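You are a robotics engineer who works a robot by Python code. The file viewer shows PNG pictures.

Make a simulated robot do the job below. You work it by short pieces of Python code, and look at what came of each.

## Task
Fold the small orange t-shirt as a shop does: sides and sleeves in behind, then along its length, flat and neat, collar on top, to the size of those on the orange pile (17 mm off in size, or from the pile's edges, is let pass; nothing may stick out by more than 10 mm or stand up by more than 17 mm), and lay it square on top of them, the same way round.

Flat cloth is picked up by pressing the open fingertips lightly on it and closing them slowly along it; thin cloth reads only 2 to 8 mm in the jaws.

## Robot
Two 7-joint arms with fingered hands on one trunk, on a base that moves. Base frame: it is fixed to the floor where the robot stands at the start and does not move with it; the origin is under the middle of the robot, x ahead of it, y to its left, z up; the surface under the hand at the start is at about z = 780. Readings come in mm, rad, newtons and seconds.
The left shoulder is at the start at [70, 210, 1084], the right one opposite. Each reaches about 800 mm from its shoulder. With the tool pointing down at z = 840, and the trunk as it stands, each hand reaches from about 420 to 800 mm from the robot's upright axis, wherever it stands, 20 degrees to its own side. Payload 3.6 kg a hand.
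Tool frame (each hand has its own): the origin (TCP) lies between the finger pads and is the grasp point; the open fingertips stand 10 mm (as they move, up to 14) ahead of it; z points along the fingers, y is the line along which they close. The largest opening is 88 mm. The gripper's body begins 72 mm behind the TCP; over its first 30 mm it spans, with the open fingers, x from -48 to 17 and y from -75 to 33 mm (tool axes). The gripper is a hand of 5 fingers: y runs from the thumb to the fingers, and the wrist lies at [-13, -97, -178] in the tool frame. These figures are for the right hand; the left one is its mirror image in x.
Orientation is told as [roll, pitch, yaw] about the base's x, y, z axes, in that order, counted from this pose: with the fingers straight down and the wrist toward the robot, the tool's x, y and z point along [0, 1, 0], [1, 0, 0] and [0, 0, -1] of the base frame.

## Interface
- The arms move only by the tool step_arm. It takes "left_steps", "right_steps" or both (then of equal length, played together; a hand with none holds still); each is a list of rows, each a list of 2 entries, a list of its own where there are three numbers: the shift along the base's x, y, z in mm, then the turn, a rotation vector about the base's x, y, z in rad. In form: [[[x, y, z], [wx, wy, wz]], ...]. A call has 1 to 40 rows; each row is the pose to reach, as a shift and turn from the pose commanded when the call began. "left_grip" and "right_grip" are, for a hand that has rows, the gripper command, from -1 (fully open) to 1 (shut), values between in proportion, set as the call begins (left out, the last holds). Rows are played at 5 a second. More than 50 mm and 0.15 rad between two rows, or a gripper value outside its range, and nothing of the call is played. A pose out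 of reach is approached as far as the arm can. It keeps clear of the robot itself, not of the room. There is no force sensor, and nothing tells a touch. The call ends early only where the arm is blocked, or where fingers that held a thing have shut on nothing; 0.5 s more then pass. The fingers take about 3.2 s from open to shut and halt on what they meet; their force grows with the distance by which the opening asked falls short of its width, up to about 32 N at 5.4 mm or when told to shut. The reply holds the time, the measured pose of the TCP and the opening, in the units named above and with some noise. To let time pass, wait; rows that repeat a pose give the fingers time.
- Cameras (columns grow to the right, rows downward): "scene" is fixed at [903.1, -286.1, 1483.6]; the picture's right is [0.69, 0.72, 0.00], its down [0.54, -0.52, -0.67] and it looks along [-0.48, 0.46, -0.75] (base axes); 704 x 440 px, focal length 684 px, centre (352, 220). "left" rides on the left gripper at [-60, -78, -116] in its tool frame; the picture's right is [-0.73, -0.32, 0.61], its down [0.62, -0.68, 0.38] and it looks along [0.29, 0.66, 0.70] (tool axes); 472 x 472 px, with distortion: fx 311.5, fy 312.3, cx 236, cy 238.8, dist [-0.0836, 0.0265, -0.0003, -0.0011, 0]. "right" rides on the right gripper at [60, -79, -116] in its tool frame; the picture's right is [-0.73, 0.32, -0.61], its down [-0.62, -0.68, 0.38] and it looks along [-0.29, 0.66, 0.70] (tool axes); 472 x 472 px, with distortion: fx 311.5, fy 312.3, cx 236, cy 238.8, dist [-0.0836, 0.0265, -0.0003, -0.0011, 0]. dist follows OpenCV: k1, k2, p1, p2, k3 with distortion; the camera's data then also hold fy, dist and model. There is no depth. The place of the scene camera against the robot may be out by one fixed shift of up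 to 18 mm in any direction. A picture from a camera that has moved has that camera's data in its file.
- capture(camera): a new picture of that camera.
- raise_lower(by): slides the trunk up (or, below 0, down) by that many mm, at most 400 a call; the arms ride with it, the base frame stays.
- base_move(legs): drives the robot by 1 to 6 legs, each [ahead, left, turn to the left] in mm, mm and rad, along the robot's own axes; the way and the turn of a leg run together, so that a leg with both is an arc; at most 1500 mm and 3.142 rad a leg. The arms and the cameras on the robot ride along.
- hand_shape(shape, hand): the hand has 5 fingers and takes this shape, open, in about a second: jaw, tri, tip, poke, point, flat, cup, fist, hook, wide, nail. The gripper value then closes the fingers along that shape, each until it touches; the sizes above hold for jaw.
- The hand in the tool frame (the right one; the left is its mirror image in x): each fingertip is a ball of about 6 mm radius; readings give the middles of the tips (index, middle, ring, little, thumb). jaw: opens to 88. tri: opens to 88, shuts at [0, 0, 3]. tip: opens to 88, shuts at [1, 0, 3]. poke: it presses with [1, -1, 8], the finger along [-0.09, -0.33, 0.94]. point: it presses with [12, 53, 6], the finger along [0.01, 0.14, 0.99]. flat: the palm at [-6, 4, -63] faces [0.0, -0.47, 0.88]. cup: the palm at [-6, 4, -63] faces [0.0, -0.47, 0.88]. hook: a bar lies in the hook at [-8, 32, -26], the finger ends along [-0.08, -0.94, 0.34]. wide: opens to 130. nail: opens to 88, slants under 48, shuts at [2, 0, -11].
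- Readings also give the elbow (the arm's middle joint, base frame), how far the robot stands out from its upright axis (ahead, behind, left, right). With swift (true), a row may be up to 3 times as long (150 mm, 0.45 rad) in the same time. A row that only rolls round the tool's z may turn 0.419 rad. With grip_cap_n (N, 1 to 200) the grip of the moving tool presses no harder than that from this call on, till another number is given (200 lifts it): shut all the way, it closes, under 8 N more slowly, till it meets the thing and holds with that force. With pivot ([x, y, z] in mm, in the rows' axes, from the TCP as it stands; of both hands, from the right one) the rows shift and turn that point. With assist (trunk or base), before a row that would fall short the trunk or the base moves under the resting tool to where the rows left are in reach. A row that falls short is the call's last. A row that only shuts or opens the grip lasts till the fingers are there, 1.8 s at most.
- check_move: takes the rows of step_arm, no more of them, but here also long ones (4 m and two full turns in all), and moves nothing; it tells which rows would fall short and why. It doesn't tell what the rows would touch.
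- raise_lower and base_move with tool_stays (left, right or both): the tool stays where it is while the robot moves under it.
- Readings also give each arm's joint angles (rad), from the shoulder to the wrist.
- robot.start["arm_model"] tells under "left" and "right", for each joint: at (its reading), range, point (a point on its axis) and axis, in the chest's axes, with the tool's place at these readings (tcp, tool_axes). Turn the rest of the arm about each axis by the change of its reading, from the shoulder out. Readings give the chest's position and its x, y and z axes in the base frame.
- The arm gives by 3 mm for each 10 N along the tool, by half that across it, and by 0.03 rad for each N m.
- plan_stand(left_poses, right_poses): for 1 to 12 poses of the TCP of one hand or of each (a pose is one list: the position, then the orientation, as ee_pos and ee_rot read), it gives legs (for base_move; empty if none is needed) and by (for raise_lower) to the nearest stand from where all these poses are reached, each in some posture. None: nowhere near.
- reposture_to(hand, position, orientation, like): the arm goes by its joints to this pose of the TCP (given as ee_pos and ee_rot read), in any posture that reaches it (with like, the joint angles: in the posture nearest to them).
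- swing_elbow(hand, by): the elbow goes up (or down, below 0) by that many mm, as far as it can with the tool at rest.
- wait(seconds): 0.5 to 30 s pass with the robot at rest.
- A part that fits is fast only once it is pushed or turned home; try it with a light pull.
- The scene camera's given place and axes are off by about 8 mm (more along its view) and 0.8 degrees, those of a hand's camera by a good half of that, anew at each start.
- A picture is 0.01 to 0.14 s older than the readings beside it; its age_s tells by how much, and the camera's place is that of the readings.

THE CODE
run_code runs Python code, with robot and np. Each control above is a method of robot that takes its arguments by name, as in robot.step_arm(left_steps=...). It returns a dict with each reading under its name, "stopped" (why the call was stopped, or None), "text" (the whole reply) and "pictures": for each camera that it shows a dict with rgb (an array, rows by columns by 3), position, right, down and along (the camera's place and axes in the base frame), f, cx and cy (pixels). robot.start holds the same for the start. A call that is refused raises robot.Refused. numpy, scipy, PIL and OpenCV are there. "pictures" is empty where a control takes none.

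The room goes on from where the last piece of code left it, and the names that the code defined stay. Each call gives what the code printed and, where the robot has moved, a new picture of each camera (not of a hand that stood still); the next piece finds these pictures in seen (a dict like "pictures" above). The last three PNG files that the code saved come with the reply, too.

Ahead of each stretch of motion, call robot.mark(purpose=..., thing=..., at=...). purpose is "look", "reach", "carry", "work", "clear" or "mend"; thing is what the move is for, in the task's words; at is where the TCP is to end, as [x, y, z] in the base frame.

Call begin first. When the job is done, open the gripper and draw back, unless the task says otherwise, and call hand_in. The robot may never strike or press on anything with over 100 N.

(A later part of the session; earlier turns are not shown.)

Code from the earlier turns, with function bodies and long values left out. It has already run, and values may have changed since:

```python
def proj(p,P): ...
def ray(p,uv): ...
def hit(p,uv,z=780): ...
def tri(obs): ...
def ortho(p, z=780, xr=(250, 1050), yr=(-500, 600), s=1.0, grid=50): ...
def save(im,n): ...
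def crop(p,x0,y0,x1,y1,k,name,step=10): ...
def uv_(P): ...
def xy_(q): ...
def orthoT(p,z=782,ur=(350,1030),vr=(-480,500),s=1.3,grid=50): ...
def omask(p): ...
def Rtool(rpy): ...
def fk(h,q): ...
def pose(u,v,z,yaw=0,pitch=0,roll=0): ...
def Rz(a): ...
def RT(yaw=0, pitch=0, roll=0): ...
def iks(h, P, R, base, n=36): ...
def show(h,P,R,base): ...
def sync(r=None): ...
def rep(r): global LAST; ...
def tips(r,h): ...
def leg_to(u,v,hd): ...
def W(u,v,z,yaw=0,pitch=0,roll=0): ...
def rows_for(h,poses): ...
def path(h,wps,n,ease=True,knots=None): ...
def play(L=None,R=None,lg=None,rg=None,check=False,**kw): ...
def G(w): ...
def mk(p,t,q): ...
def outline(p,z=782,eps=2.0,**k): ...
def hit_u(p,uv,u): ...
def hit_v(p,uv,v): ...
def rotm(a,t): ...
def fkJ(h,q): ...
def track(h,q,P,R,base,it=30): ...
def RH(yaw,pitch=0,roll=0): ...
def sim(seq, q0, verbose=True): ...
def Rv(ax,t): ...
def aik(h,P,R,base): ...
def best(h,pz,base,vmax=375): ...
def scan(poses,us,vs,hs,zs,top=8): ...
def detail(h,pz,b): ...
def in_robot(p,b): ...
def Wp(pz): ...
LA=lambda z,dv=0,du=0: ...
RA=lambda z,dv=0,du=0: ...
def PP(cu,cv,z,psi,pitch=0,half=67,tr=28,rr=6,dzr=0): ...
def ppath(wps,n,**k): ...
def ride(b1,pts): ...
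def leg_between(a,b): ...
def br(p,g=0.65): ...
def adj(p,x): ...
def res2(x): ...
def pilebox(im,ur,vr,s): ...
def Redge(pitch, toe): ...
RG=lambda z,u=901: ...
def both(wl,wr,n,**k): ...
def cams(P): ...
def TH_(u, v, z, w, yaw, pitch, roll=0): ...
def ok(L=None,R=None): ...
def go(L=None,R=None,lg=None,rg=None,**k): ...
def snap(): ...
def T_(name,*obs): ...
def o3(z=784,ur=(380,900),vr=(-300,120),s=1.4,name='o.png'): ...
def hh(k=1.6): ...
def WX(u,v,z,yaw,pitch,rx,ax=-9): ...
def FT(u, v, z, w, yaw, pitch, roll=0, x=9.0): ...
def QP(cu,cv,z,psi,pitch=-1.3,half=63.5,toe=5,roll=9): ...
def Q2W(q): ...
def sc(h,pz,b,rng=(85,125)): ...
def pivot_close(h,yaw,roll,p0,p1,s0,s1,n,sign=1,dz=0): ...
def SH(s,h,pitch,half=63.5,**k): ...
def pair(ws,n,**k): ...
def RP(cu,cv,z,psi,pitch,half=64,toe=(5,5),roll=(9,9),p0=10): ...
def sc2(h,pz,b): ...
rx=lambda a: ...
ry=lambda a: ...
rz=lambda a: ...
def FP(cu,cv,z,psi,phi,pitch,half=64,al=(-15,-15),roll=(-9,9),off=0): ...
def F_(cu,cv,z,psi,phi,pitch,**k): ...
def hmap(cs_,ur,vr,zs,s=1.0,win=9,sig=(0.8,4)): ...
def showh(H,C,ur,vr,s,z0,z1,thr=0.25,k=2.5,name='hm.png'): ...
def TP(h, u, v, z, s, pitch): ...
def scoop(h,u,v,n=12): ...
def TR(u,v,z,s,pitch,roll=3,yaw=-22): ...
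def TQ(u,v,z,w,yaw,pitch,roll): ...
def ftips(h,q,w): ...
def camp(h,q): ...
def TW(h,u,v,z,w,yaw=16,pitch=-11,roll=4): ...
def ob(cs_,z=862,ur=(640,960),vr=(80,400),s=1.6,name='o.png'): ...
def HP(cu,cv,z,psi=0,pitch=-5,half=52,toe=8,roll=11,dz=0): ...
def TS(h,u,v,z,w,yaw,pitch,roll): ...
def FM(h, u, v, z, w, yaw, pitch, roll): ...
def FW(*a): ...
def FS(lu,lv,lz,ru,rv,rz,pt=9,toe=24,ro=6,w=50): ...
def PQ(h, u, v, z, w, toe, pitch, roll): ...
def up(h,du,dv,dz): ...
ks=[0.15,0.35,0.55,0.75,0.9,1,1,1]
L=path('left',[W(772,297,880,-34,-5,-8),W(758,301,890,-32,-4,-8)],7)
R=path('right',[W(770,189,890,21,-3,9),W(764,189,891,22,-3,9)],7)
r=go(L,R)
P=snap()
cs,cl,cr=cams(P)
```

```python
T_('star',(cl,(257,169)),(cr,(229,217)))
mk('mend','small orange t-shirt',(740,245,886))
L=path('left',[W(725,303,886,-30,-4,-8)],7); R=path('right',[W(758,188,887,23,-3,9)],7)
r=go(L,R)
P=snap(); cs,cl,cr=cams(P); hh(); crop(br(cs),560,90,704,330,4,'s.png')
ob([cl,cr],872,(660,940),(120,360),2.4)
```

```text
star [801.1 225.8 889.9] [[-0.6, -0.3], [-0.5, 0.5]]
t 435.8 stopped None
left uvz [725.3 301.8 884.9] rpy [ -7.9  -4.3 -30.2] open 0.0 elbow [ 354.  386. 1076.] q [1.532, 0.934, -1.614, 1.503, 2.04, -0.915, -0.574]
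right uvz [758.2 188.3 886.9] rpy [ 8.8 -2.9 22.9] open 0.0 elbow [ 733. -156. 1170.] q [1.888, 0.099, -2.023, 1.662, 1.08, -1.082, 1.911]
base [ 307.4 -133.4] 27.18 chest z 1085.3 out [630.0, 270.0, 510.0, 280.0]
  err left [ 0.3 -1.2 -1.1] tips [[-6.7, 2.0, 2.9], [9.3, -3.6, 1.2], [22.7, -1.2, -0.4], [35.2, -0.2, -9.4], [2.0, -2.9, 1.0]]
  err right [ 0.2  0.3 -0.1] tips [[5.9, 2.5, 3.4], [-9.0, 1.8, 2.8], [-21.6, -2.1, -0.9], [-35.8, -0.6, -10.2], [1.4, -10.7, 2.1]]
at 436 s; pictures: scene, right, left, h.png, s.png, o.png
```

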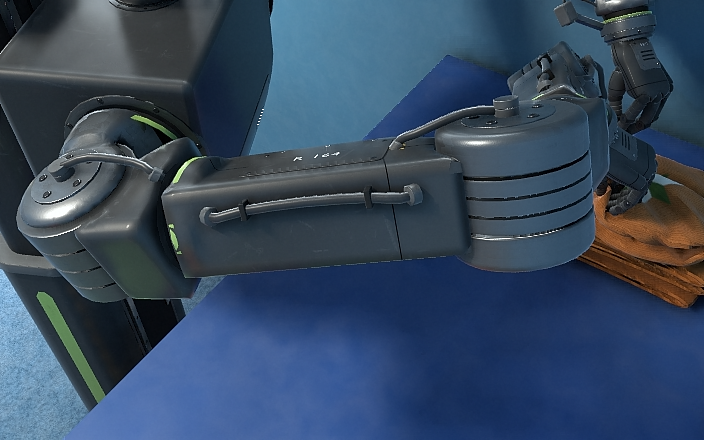

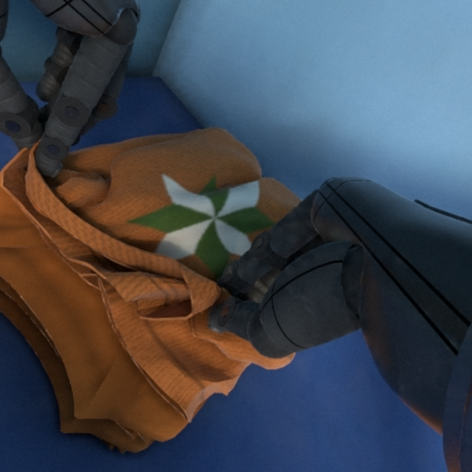

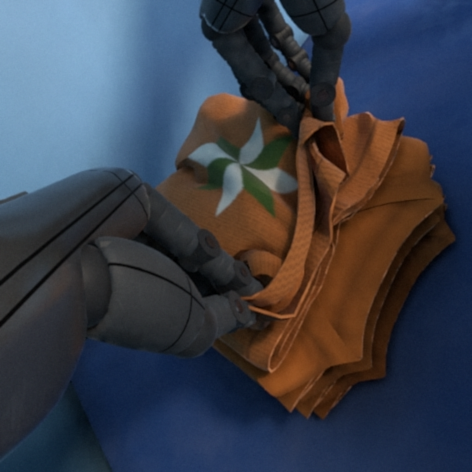

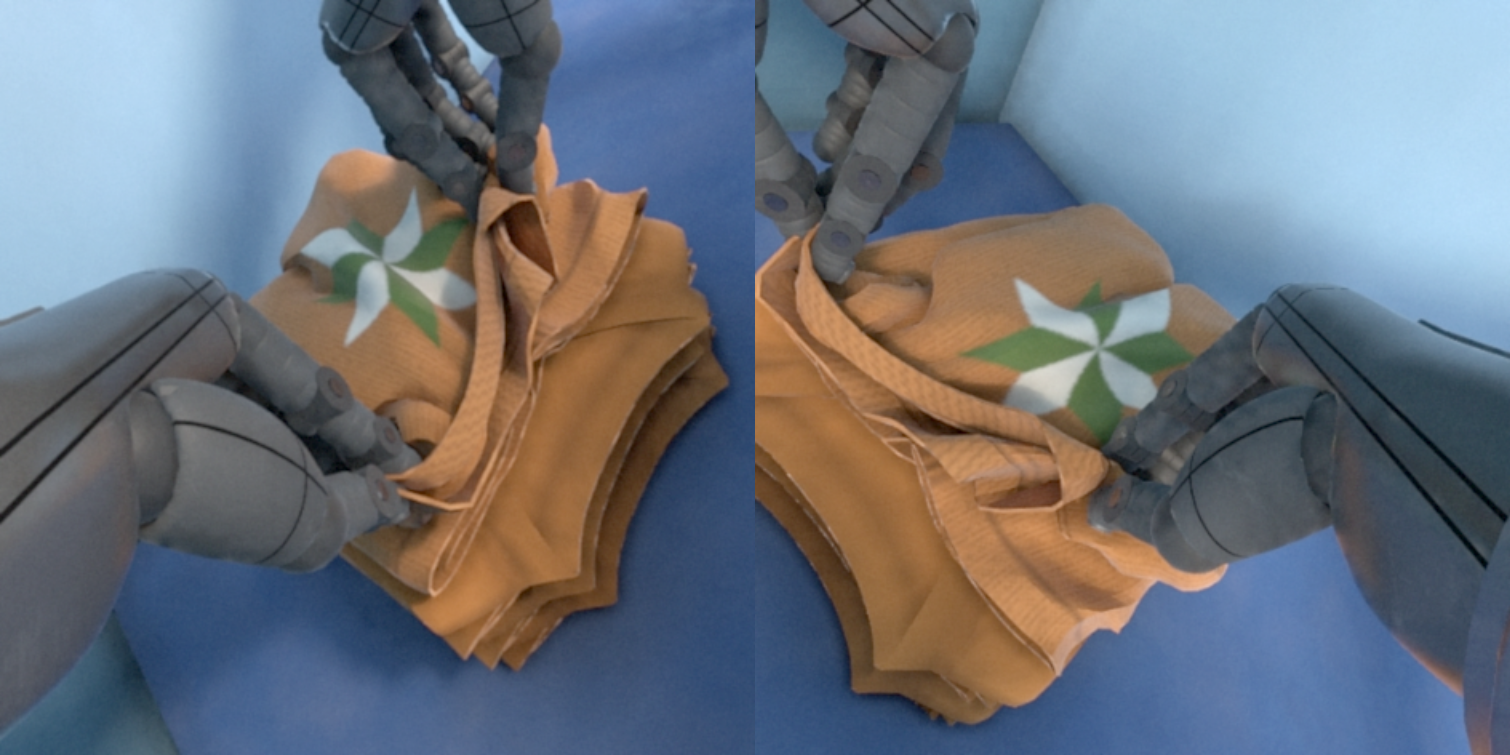

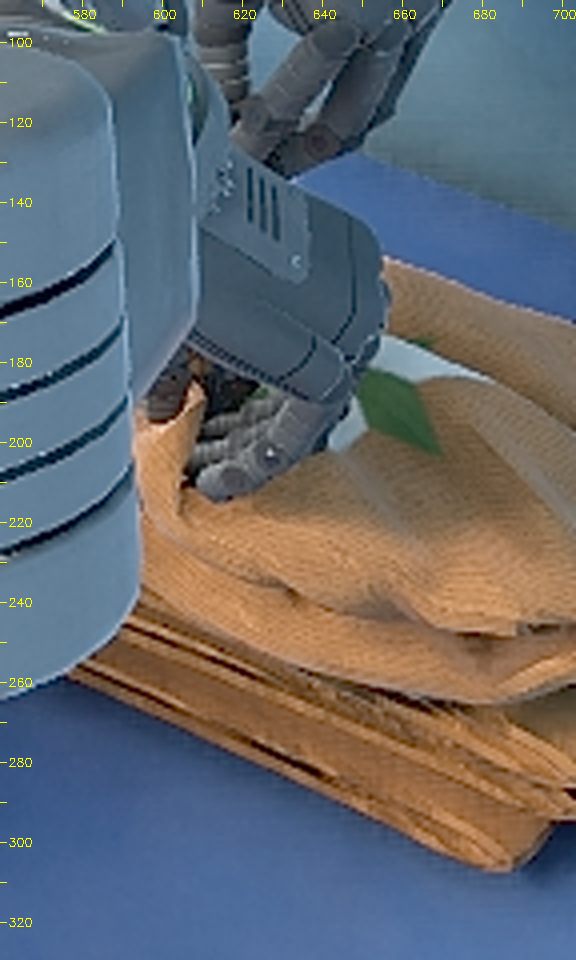

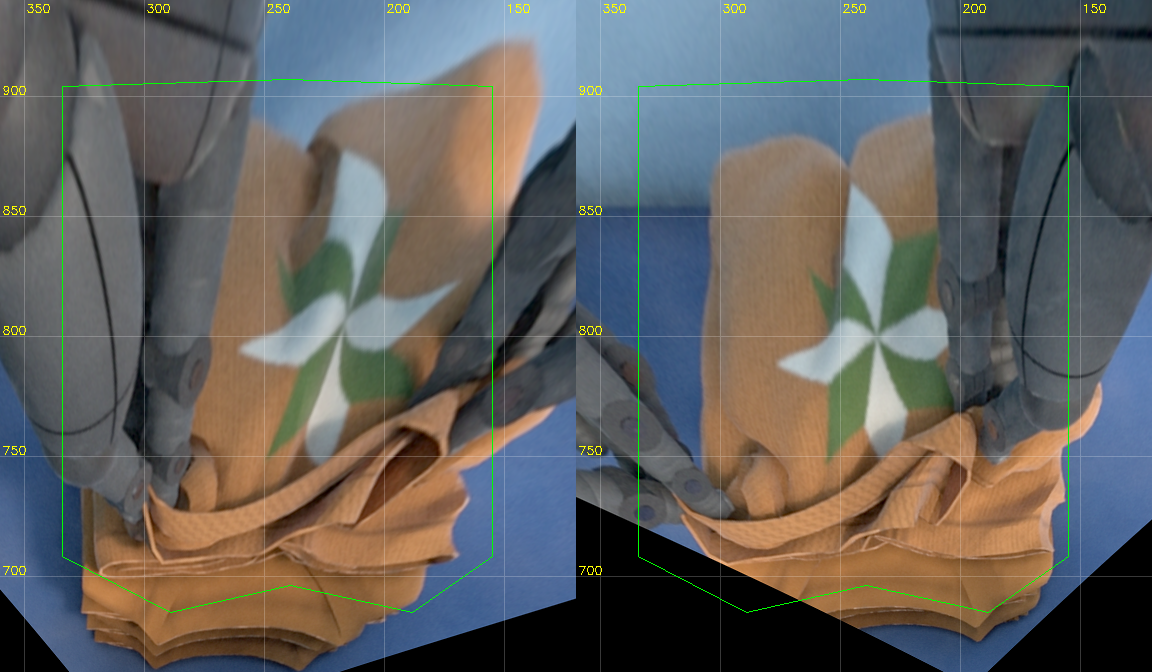

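```python
T_('star',(cl,(241,165)),(cr,(215,217)))
mk('mend','small orange t-shirt',(782,252,900))
L=path('left',[W(745,306,899,-30,-4,-8),W(772,309,902,-30,-4,-8)],9); R=path('right',[W(772,190,899,23,-3,9),W(793,192,902,23,-3,9)],9)
r=go(L,R)
P=snap(); cs,cl,cr=cams(P); hh(); crop(br(cs),560,90,704,330,4,'s.png')
ob([cl,cr],865,(660,940),(120,360),2.4)
```

```text
star [781.6 229.4 889.5] [[-1.2, -0.5], [-0.9, 1.2]]
t 438.1 stopped None
left uvz [772.5 308.1 901.2] rpy [ -8.   -4.3 -30.2] open 0.0 elbow [ 402.  370. 1083.] q [1.567, 0.771, -1.613, 1.264, 2.105, -0.981, -0.639]
right uvz [793.3 191.7 901.3] rpy [ 8.8 -2.8 22.9] open 0.0 elbow [ 735. -162. 1172.] q [1.899, 0.122, -2.023, 1.562, 1.143, -1.03, 1.78]
base [ 307.4 -133.4] 27.18 chest z 1084.5 out [670.0, 270.0, 470.0, 290.0]
  err left [ 0.5 -0.9 -0.8] tips [[-6.7, 2.0, 2.9], [9.3, -3.6, 1.2], [22.7, -1.2, -0.4], [35.2, -0.2, -9.4], [2.0, -2.9, 1.0]]
  err right [ 0.3 -0.3 -0.7] tips [[5.9, 2.5, 3.4], [-9.0, 1.8, 2.8], [-21.9, -3.4, -0.4], [-35.8, -0.6, -10.2], [1.4, -10.7, 2.1]]
at 438 s; pictures: scene, right, left, h.png, s.png, o.png
```

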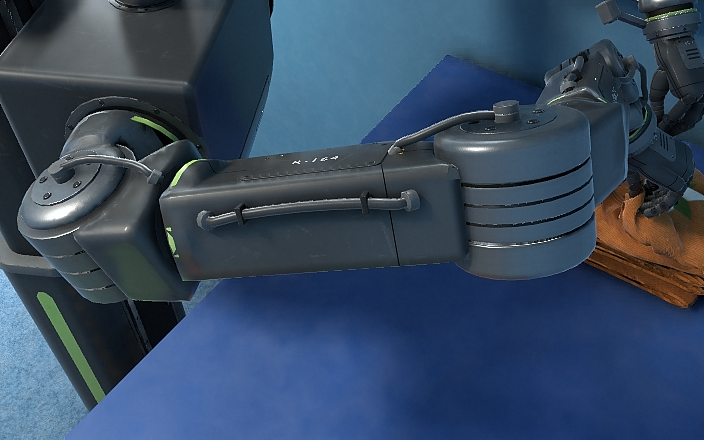

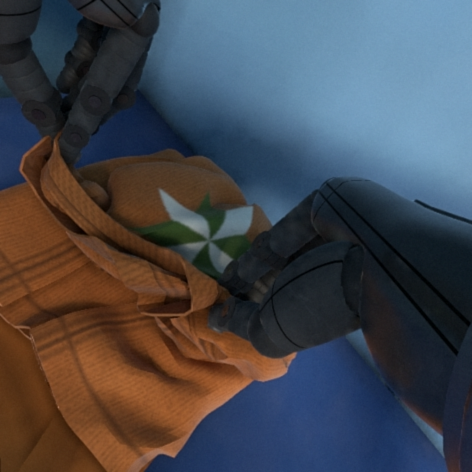

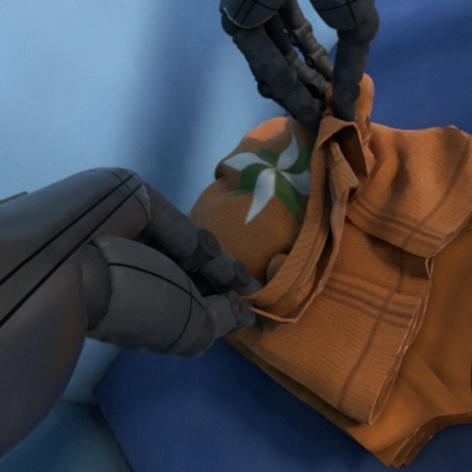

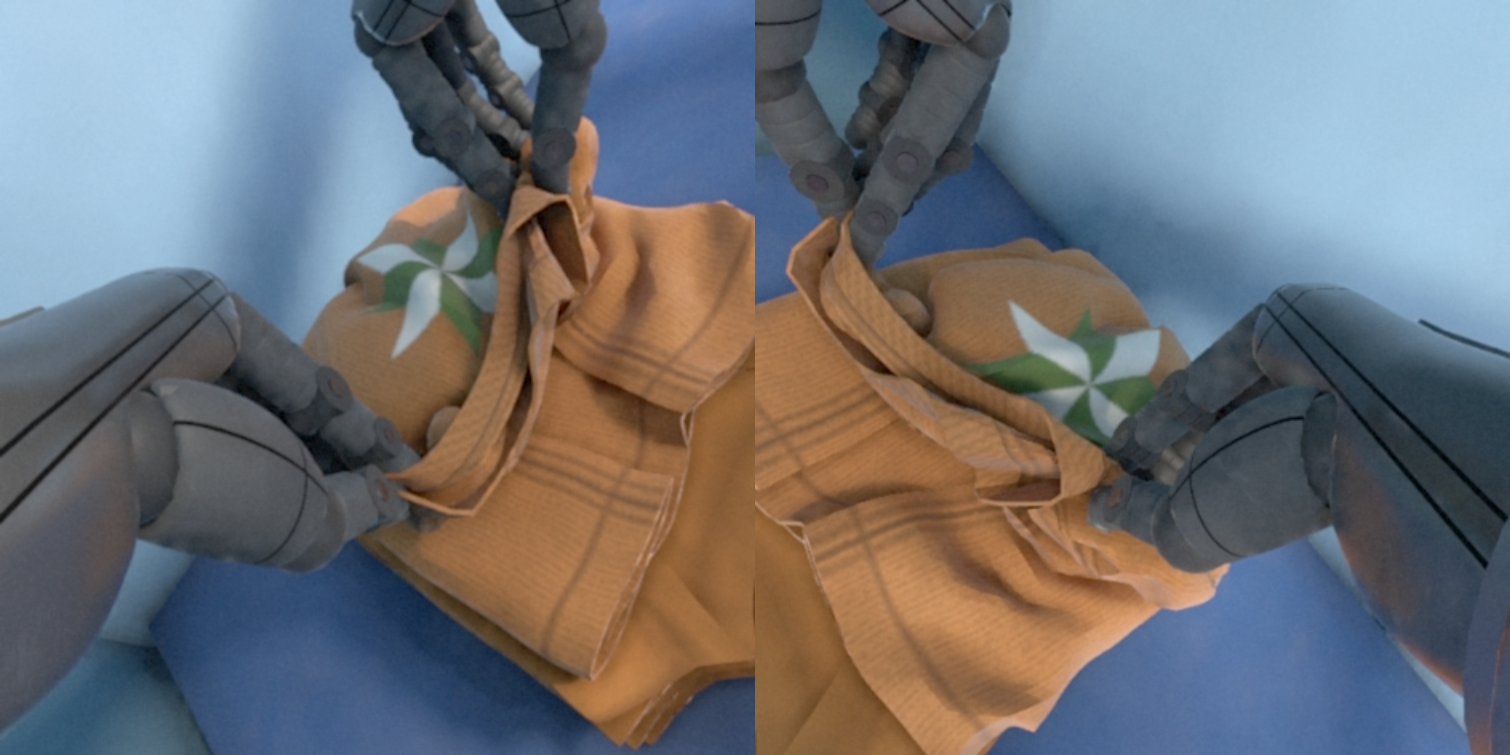

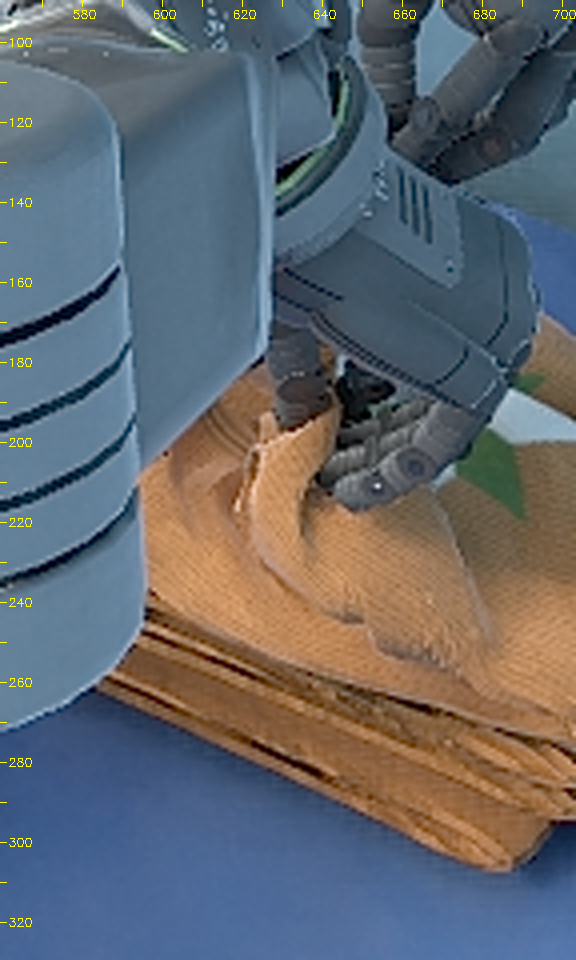

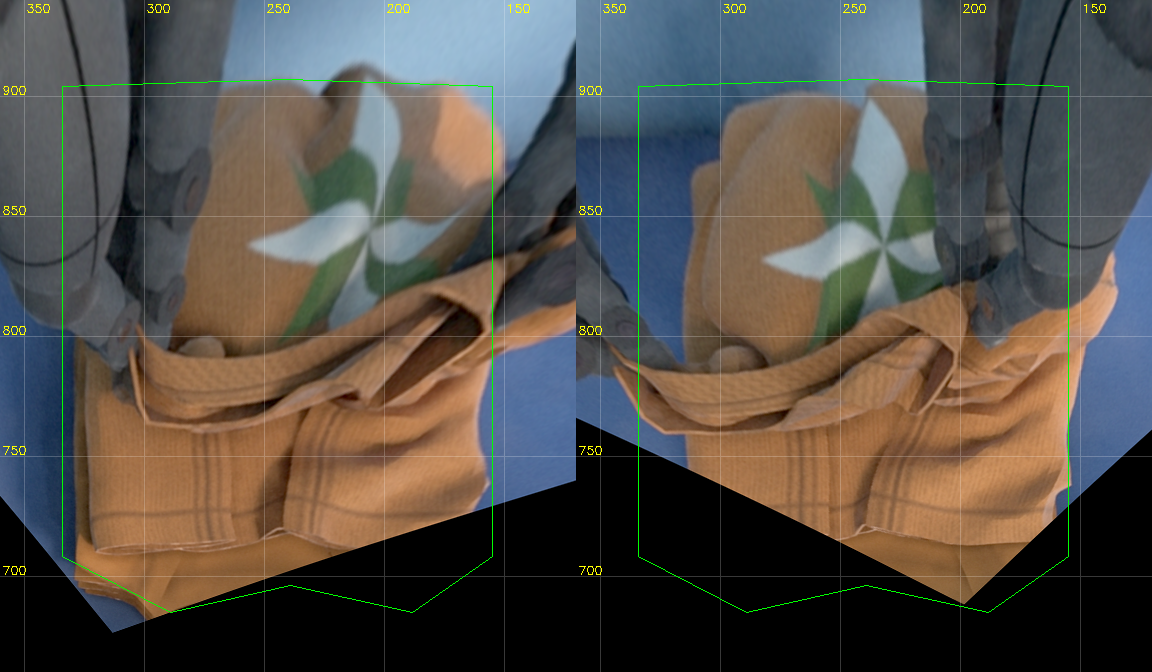

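```python
mk('mend','small orange t-shirt',(835,246,965))
L=path('left',[W(795,306,935,-28,-4,-8),W(828,303,965,-26,-4,-8)],10); R=path('right',[W(812,190,933,23,-3,9),W(840,188,960,23,-3,9)],10)
r=go(L,R)
P=snap(); cs,cl,cr=cams(P); hh(); crop(br(cs),560,60,704,330,4,'s.png')
```

```text
t 440.8 stopped None
left uvz [828.6 302.8 964.3] rpy [ -8.2  -4.2 -26.2] open 0.0 elbow [ 455.  338. 1109.] q [1.66, 0.567, -1.571, 0.984, 2.098, -1.094, -0.571]
right uvz [840.8 187.9 959.6] rpy [ 8.8 -2.9 22.9] open 0.0 elbow [ 736. -178. 1189.] q [1.957, 0.171, -1.969, 1.426, 1.3, -1.019, 1.529]
base [ 307.4 -133.4] 27.18 chest z 1084.2 out [720.0, 270.0, 410.0, 310.0]
  err left [ 0.6 -0.2 -0.7] tips [[-6.7, 2.0, 2.9], [9.3, -3.6, 1.2], [22.7, -1.2, -0.4], [35.2, -0.2, -9.4], [2.0, -2.9, 1.0]]
  err right [ 0.8 -0.1 -0.4] tips [[5.9, 2.5, 3.4], [-9.0, 1.8, 2.8], [-21.9, -3.4, -0.4], [-35.8, -0.6, -10.2], [1.4, -10.7, 2.1]]
at 441 s; pictures: scene, right, left, h.png, s.png
```

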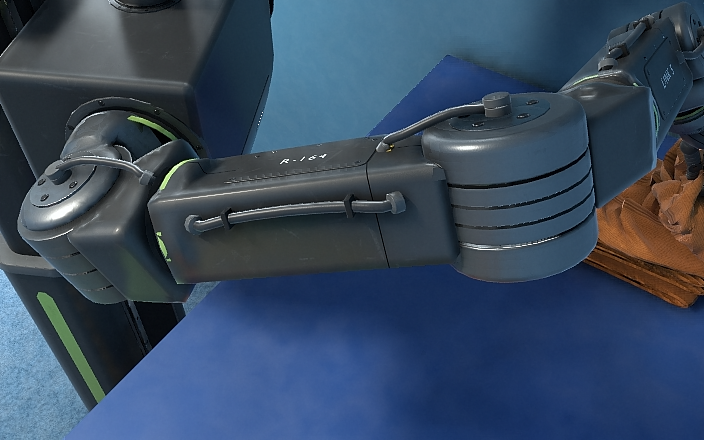

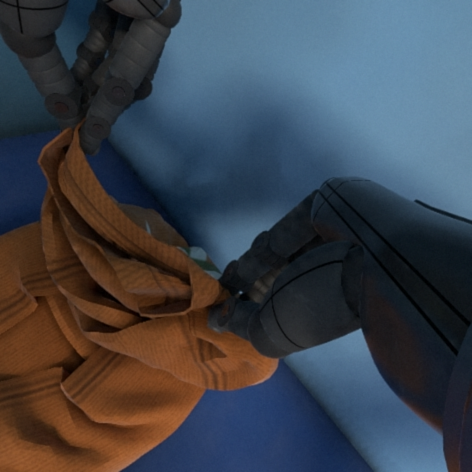

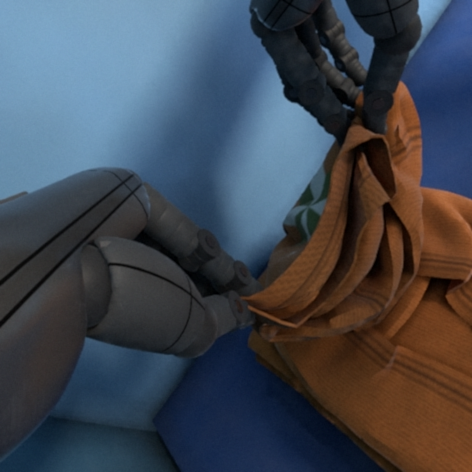

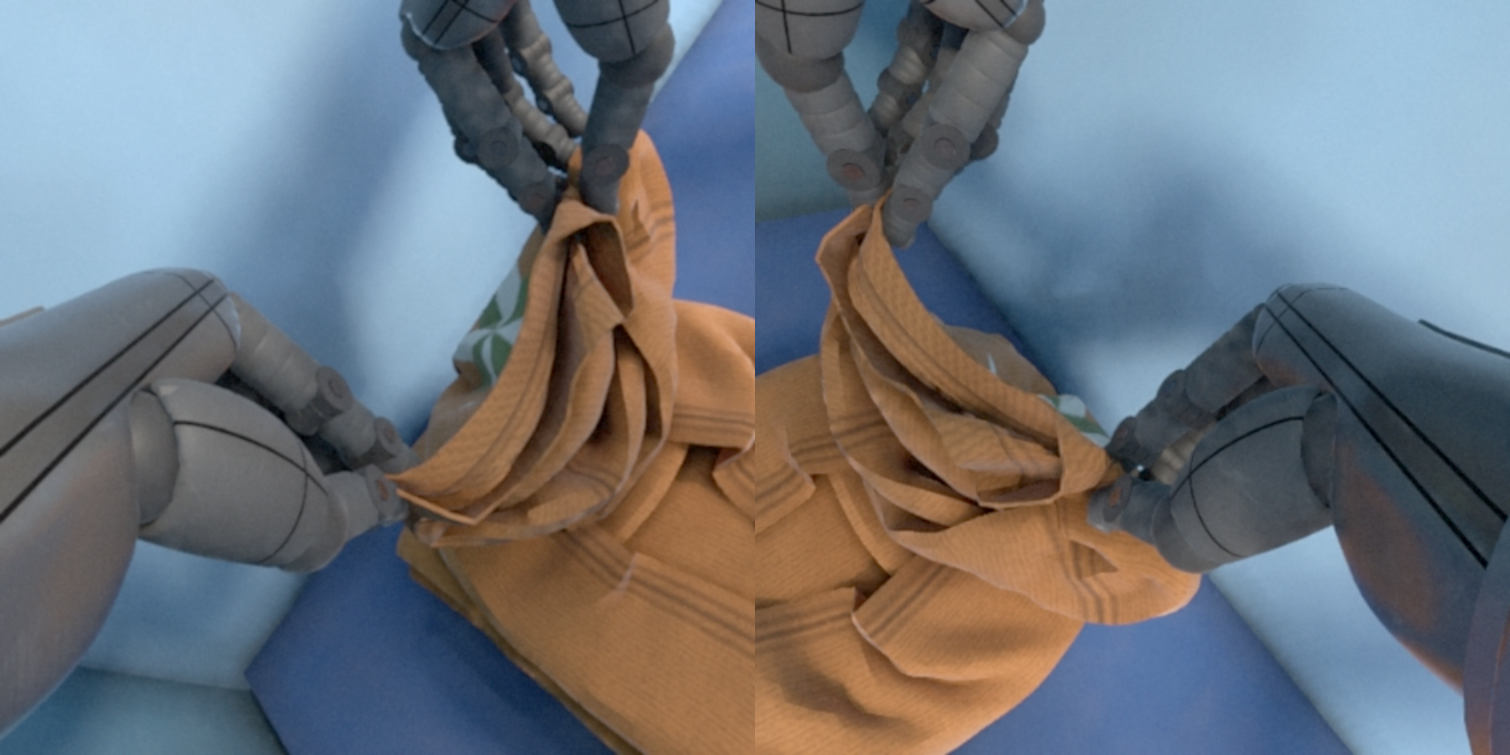

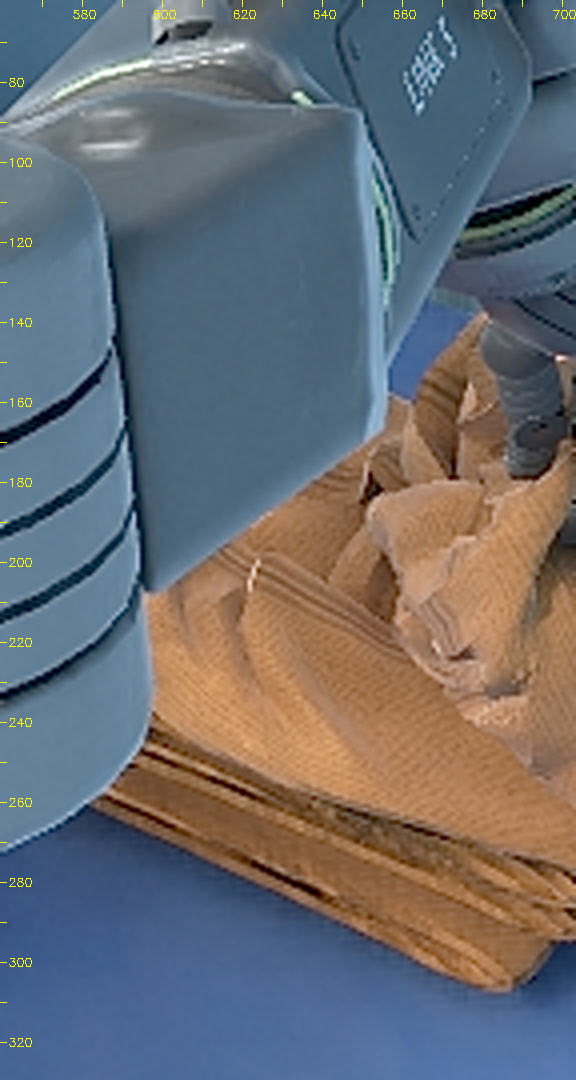

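```python
crop(br(cl),220,60,472,420,3,'a.png'); crop(br(cr),0,110,300,472,3,'b.png')
ob([cl,cr,cs],855,(680,940),(120,360),2.0)
```

```text
at 441 s; pictures: a.png, b.png, o.png
```

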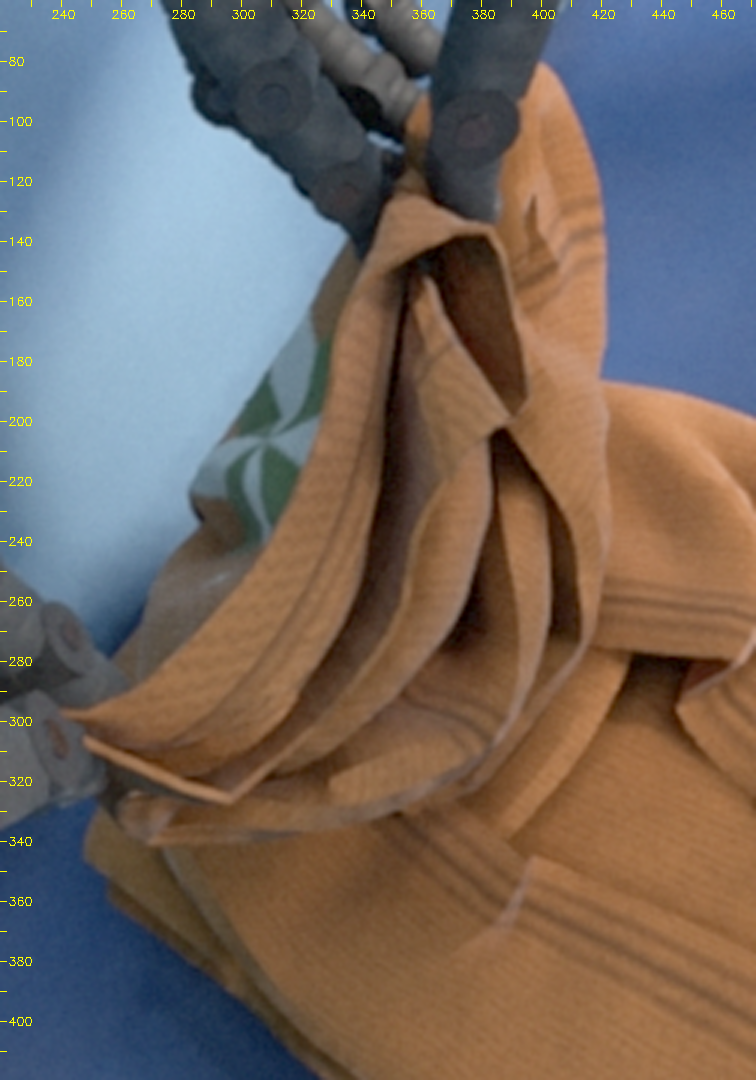

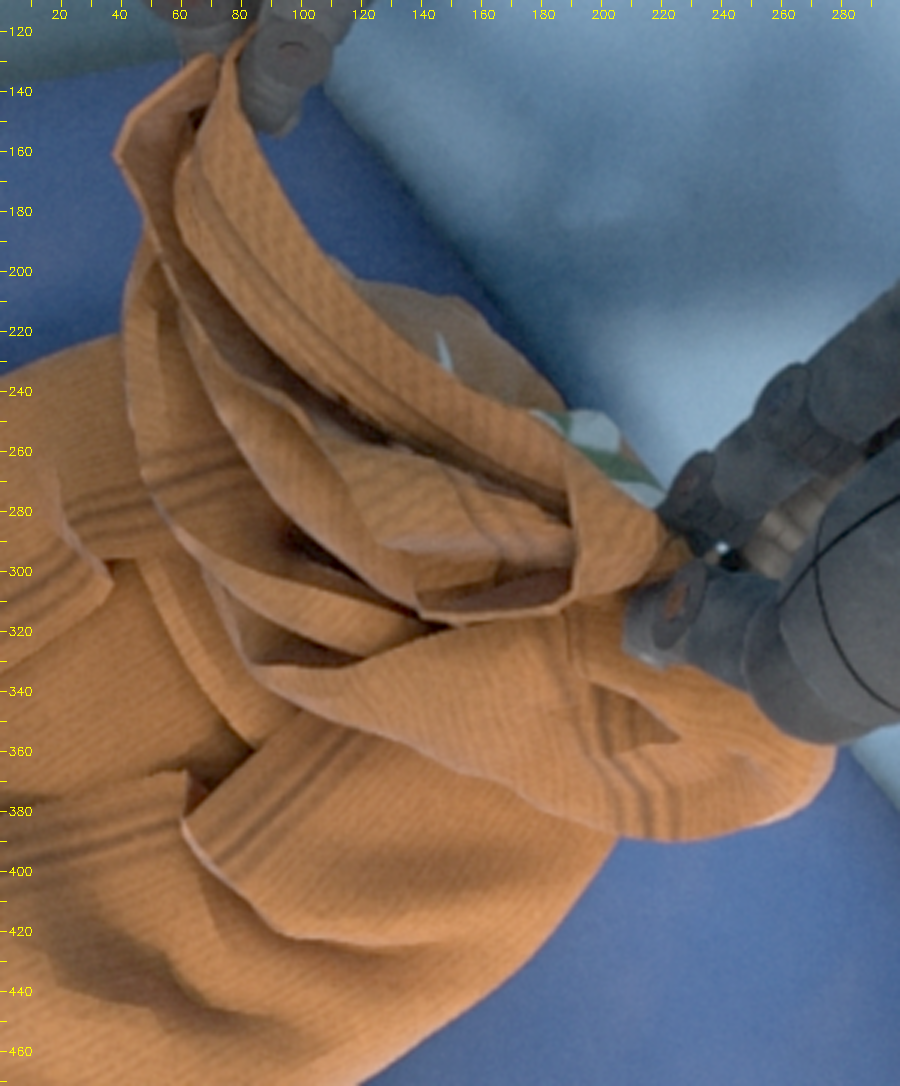

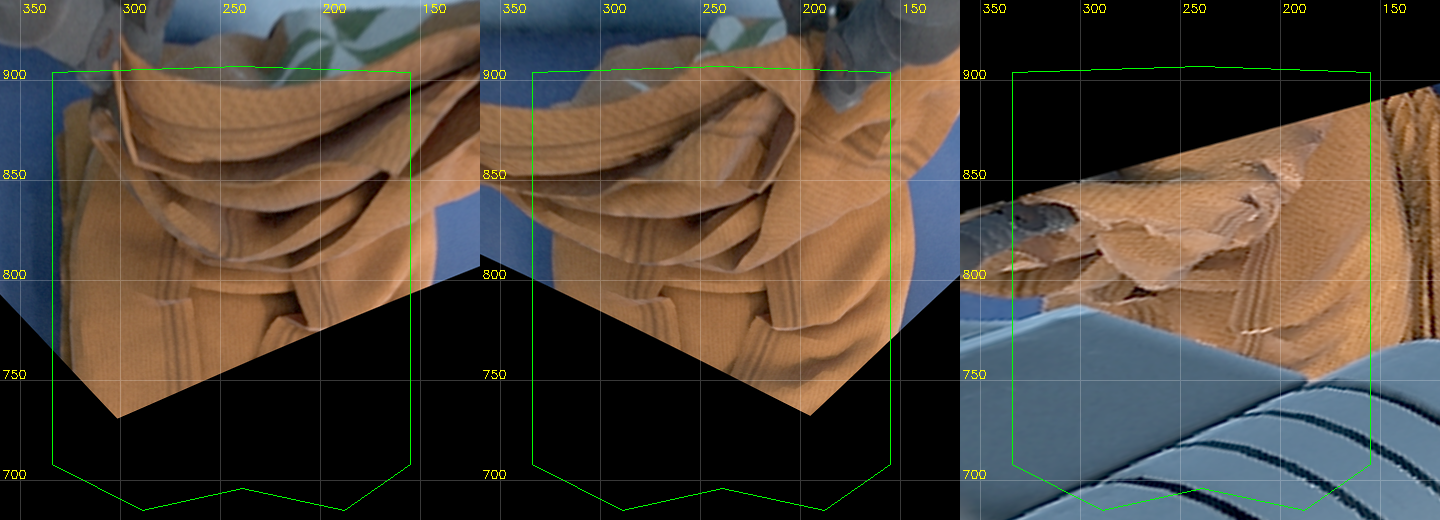

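```python
for u,z,pt in ((860,1020,-4),(875,1080,-4),(885,1140,-4),(885,1140,-20),(885,1140,-35),(900,1140,-20)):
    L=path('left',[W(u-8,305,z+3,-24,pt,-8)],8); R=path('right',[W(u,183,z,23,pt,9)],8)
    print(u,z,pt,robot.check_move(left_steps=rows_for('left',L),right_steps=rows_for('right',R))['text'][:420].replace('\n',' '))
print([k for k in robot.start.keys()])
print(robot.start.get('text','')[:1500])
```

```text
860 1020 -4 every row is in reach left fingertips at the last pose, as now bent (base frame): [[768.0, 473.0, 1021.0], [766.0, 489.0, 1020.0], [771.0, 502.0, 1019.0], [774.0, 515.0, 1028.0], [765.0, 482.0, 1021.0]] right fingertips at the last pose, as now bent (base frame): [[800.0, 368.0, 1018.0], [809.0, 356.0, 1015.0], [812.0, 342.0, 1017.0], [823.0, 331.0, 1024.0], [793.0, 357.0, 1017.0]]
875 1080 -4 left hand would fall short: row 8 (row 8: joint 6 at its end (1 is at the shoulder); short by 10.0 mm and 0.0 rad; the last pose is in reach with the trunk moved by 50.0 mm; with assist the robot looks for a place from which the rows are in reach) left fingertips at the last pose, as now bent (base frame): [[783.0, 476.0, 1081.0], [781.0, 492.0, 1080.0], [786.0, 505.0, 1079.0], [789.0, 518.0, 1088.0], [780.0, 485.0, 
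885 1140 -4 left hand would fall short: row 5, 6, 7, 8 (row 5: joint 6 at its end (1 is at the shoulder); short by 4.0 mm and 0.0 rad; the last pose is in reach with the trunk moved by 150.0 mm; with assist the robot looks for a place from which the rows are in reach) left fingertips at the last pose, as now bent (base frame): [[793.0, 478.0, 1141.0], [791.0, 494.0, 1140.0], [796.0, 507.0, 1139.0], [799.0, 520.0, 1148.0], [789.0
885 1140 -20 every row is in reach left fingertips at the last pose, as now bent (base frame): [[793.0, 478.0, 1141.0], [792.0, 494.0, 1140.0], [797.0, 507.0, 1139.0], [797.0, 521.0, 1147.0], [790.0, 487.0, 1140.0]] right fingertips at the last pose, as now bent (base frame): [[825.0, 374.0, 1138.0], [834.0, 362.0, 1136.0], [837.0, 348.0, 1136.0], [847.0, 336.0, 1144.0], [818.0, 363.0, 1134.0]]
885 1140 -35 every row is in reach left fingertips at the last pose, as now bent (base frame): [[793.0, 478.0, 1142.0], [793.0, 494.0, 1139.0], [797.0, 507.0, 1140.0], [796.0, 521.0, 1147.0], [791.0, 487.0, 1140.0]] right fingertips at the last pose, as now bent (base frame): [[825.0, 374.0, 1139.0], [835.0, 362.0, 1137.0], [838.0, 348.0, 1136.0], [846.0, 335.0, 1143.0], [820.0, 364.0, 1132.0]]
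900 1140 -20 left hand would fall short: row 7, 8 (row 7: the arm is stretched; short by 13.0 mm and 0.017 rad; the last pose is in reach with the trunk moved by 50.0 mm; with assist the robot looks for a place from which the rows are in reach) left fingertips at the last pose, as now bent (base frame): [[808.0, 481.0, 1141.0], [806.0, 497.0, 1140.0], [811.0, 510.0, 1139.0], [812.0, 524.0, 1147.0], [805.0, 490.0, 1140.0]] right f
['stopped', 'text', 'time', 'left_ee_pos', 'left_ee_rot', 'left_opening', 'left_shape', 'left_fingertips', 'left_joint angles', 'left_elbow', 'right_ee_pos', 'right_ee_rot', 'right_opening', 'right_shape', 'right_fingertips', 'right_joint angles', 'right_elbow', 'trunk travel left (down, up)', 'robot x, y, heading', 'stands out', 'chest position', 'chest axes', 'pictures', 'arm_model']
time: 0.0
left_ee_pos: [462.6, 204.7, 1036.2]
left_ee_rot: [0.0, 0.0, 0.0]
left_opening: 87.7
left_shape: jaw
left_fingertips: [[-5.0, 48.9, 1.8], [8.9, 49.2, 3.3], [23.0, 49.8, -0.8], [35.7, 48.0, -15.4], [0.1, -50.2, 1.7]]
left_joint angles: [2.496, 1.005, -2.159, 2.21, 1.48, -1.201, 1.178]
left_elbow: [194.0, 456.0, 1222.0]
right_ee_pos: [484.4, -220.3, 1052.7]
right_ee_rot: [0.0, 0.002, -0.002]
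right_opening: 87.7
right_shape: jaw
right_fingertips: [[5.6, 48.7, 1.9], [-8.6, 49.8, 3.4], [-21.9, 50.3, 0.2], [-36.5, 47.8, -16.5], [0.3, -50.1, 0.6]]
right_joint angles: [2.485, 1.004, -2.142, 2.1, 1.522, -1.204, 1.066]
right_elbow: [196.0, -456.0, 1222.0]
trunk travel left (down, up): [-620.0, 320.0]
robot x, y, heading: [-1.8, 1.1, 0.002]
stands out: [550.0, 270.0, 530.0, 530.0]
chest position: [2.4, 0.0, 1084.2]
chest axes: [[1.0, 0.0, -0.0022], [0.0, 1.0, 0.0], [0.0022, 0.0, 1.0]]
at 441 s; pictures: scene
```

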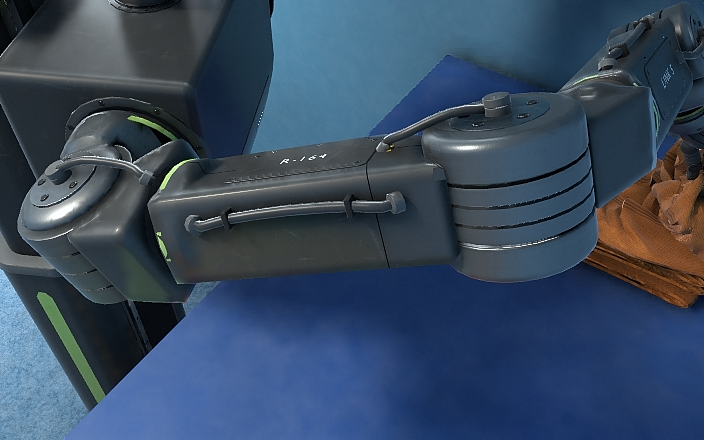

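```python
mk('mend','small orange t-shirt',(868,242,1025))
L=path('left',[W(864,303,1030,-24,-6,-8)],8); R=path('right',[W(874,181,1020,23,-5,9)],8)
r=go(L,R)
P=snap(); cs,cl,cr=cams(P); hh(); crop(br(cs),560,60,704,330,4,'s.png')
ob([cl,cr,cs],855,(680,940),(120,360),2.0)
```

```text
t 442.8 stopped None
left uvz [ 865.7  302.1 1028.9] rpy [ -8.1  -5.9 -23.9] open 0.0 elbow [ 499.  294. 1137.] q [1.742, 0.365, -1.506, 0.63, 2.105, -1.23, -0.62]
right uvz [ 874.8  180.8 1019. ] rpy [ 9.2 -4.6 22.9] open 0.0 elbow [ 732. -189. 1207.] q [2.016, 0.201, -1.923, 1.316, 1.4, -1.035, 1.351]
base [ 307.4 -133.4] 27.18 chest z 1084.2 out [750.0, 270.0, 350.0, 320.0]
  err left [ 1.7 -0.9 -1.1] tips [[-6.7, 2.0, 2.9], [9.3, -3.6, 1.2], [22.7, -1.2, -0.4], [35.2, -0.2, -9.4], [2.0, -2.9, 1.0]]
  err right [ 0.8 -0.2 -1. ] tips [[5.9, 2.5, 3.4], [-9.0, 1.8, 2.8], [-21.9, -3.4, -0.4], [-35.8, -0.6, -10.2], [1.4, -10.7, 2.1]]
at 443 s; pictures: scene, right, left, h.png, s.png, o.png
```

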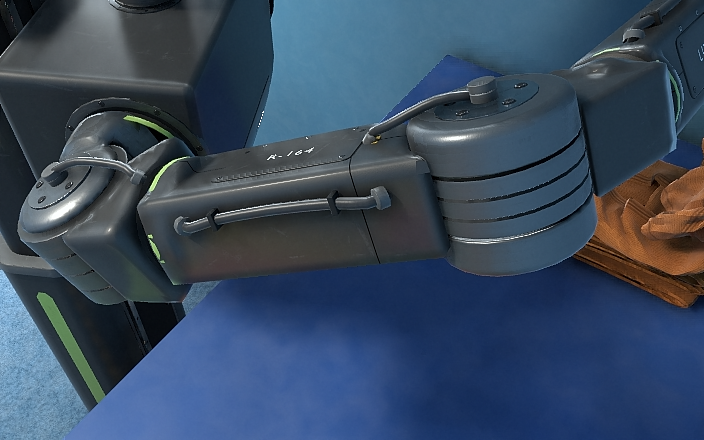

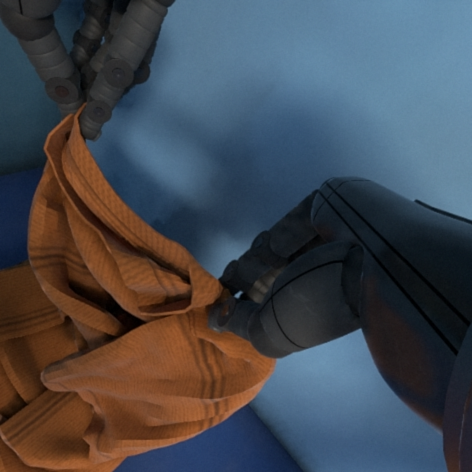

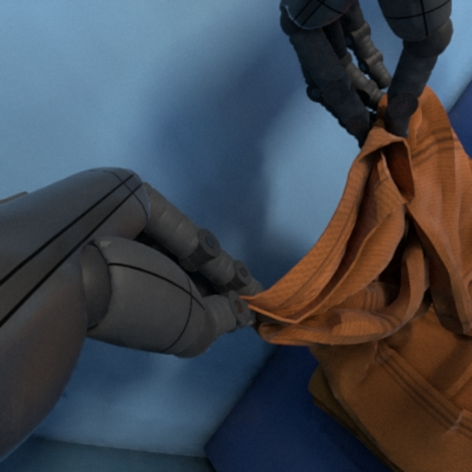

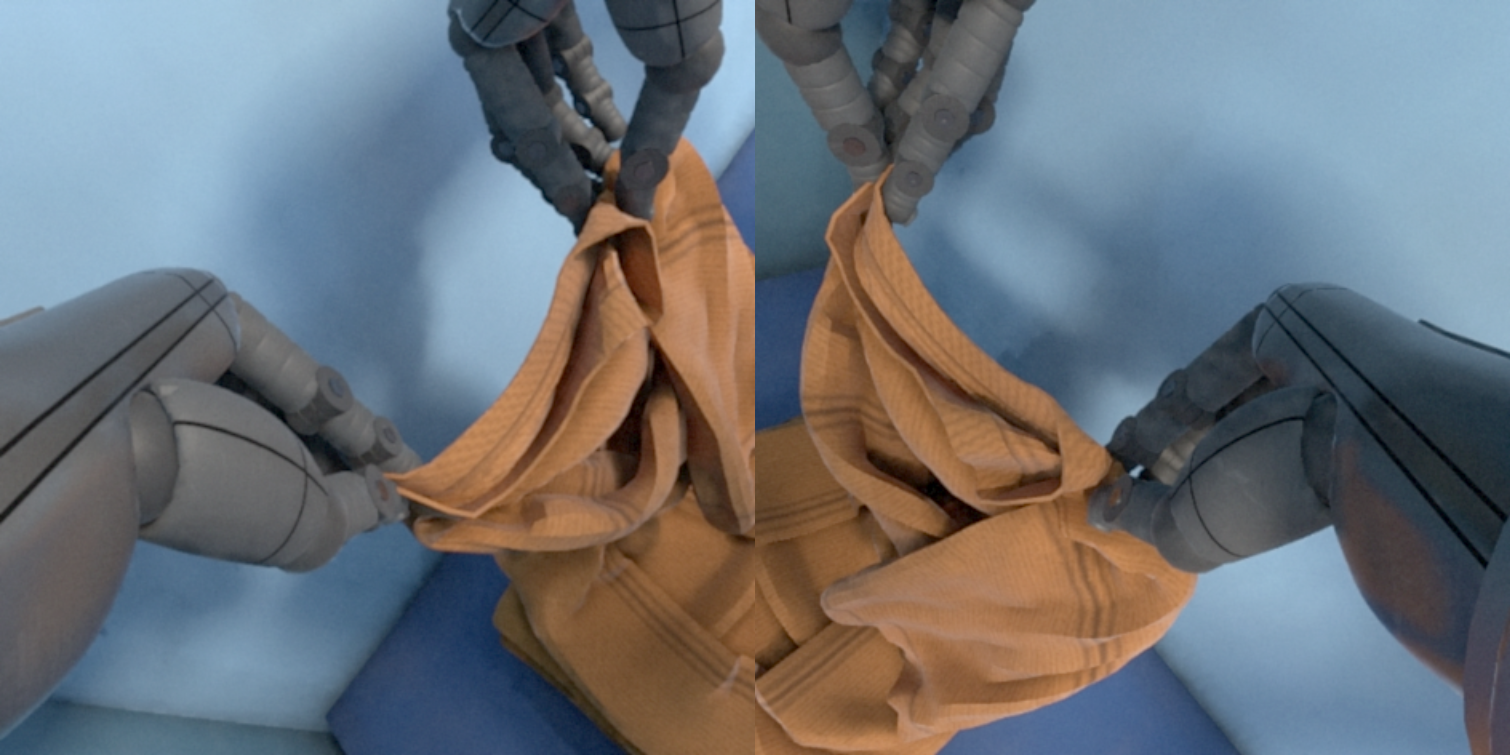

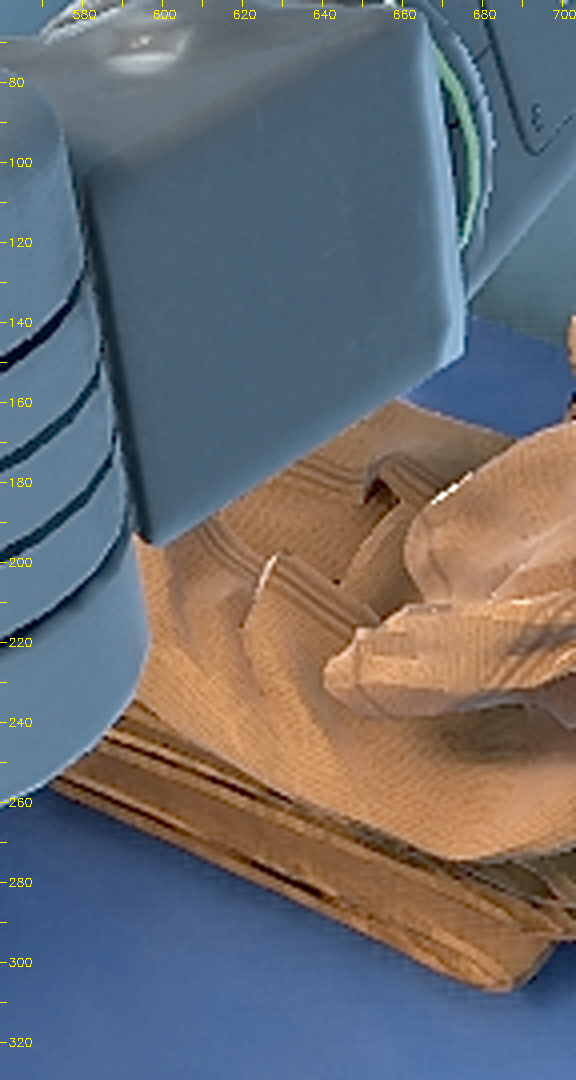

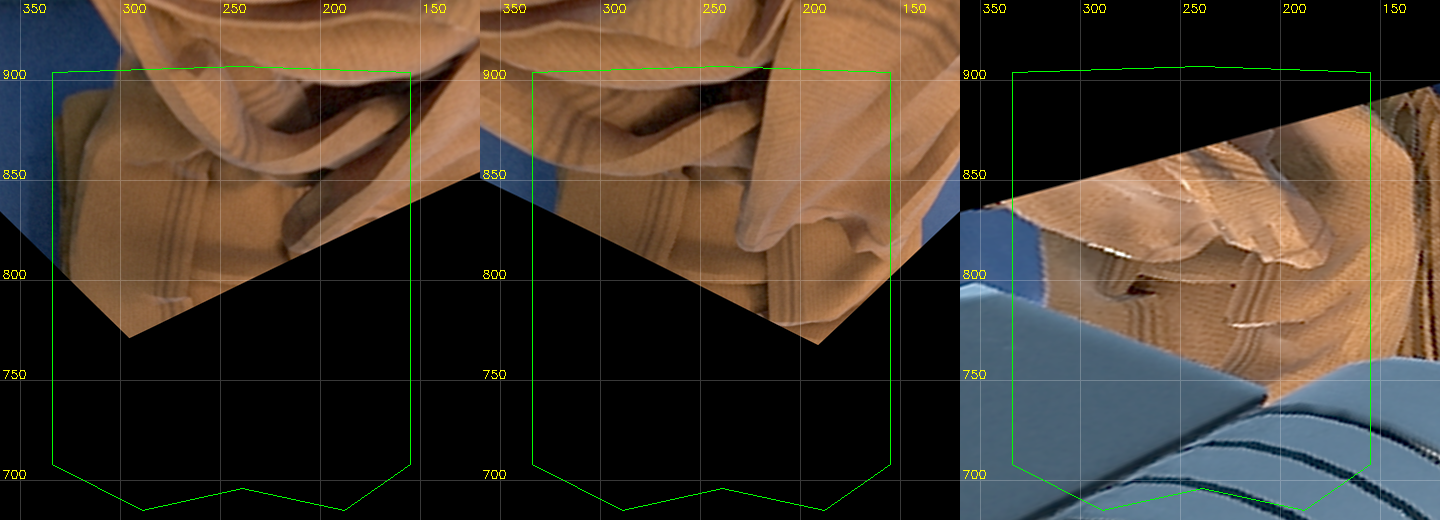

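```python
crop(br(cr),0,100,300,472,3,'b.png'); crop(br(cl),220,70,472,472,3,'a.png'); crop(br(cs),610,130,704,290,7,'s.png')
for c in (cs,cl,cr): print(uv_(np.array(c['position'])).round(0))
```

```text
[ 821. -466. 1483.]
[ 771.  297. 1140.]
[ 775.  185. 1140.]
at 443 s; pictures: b.png, a.png, s.png
```

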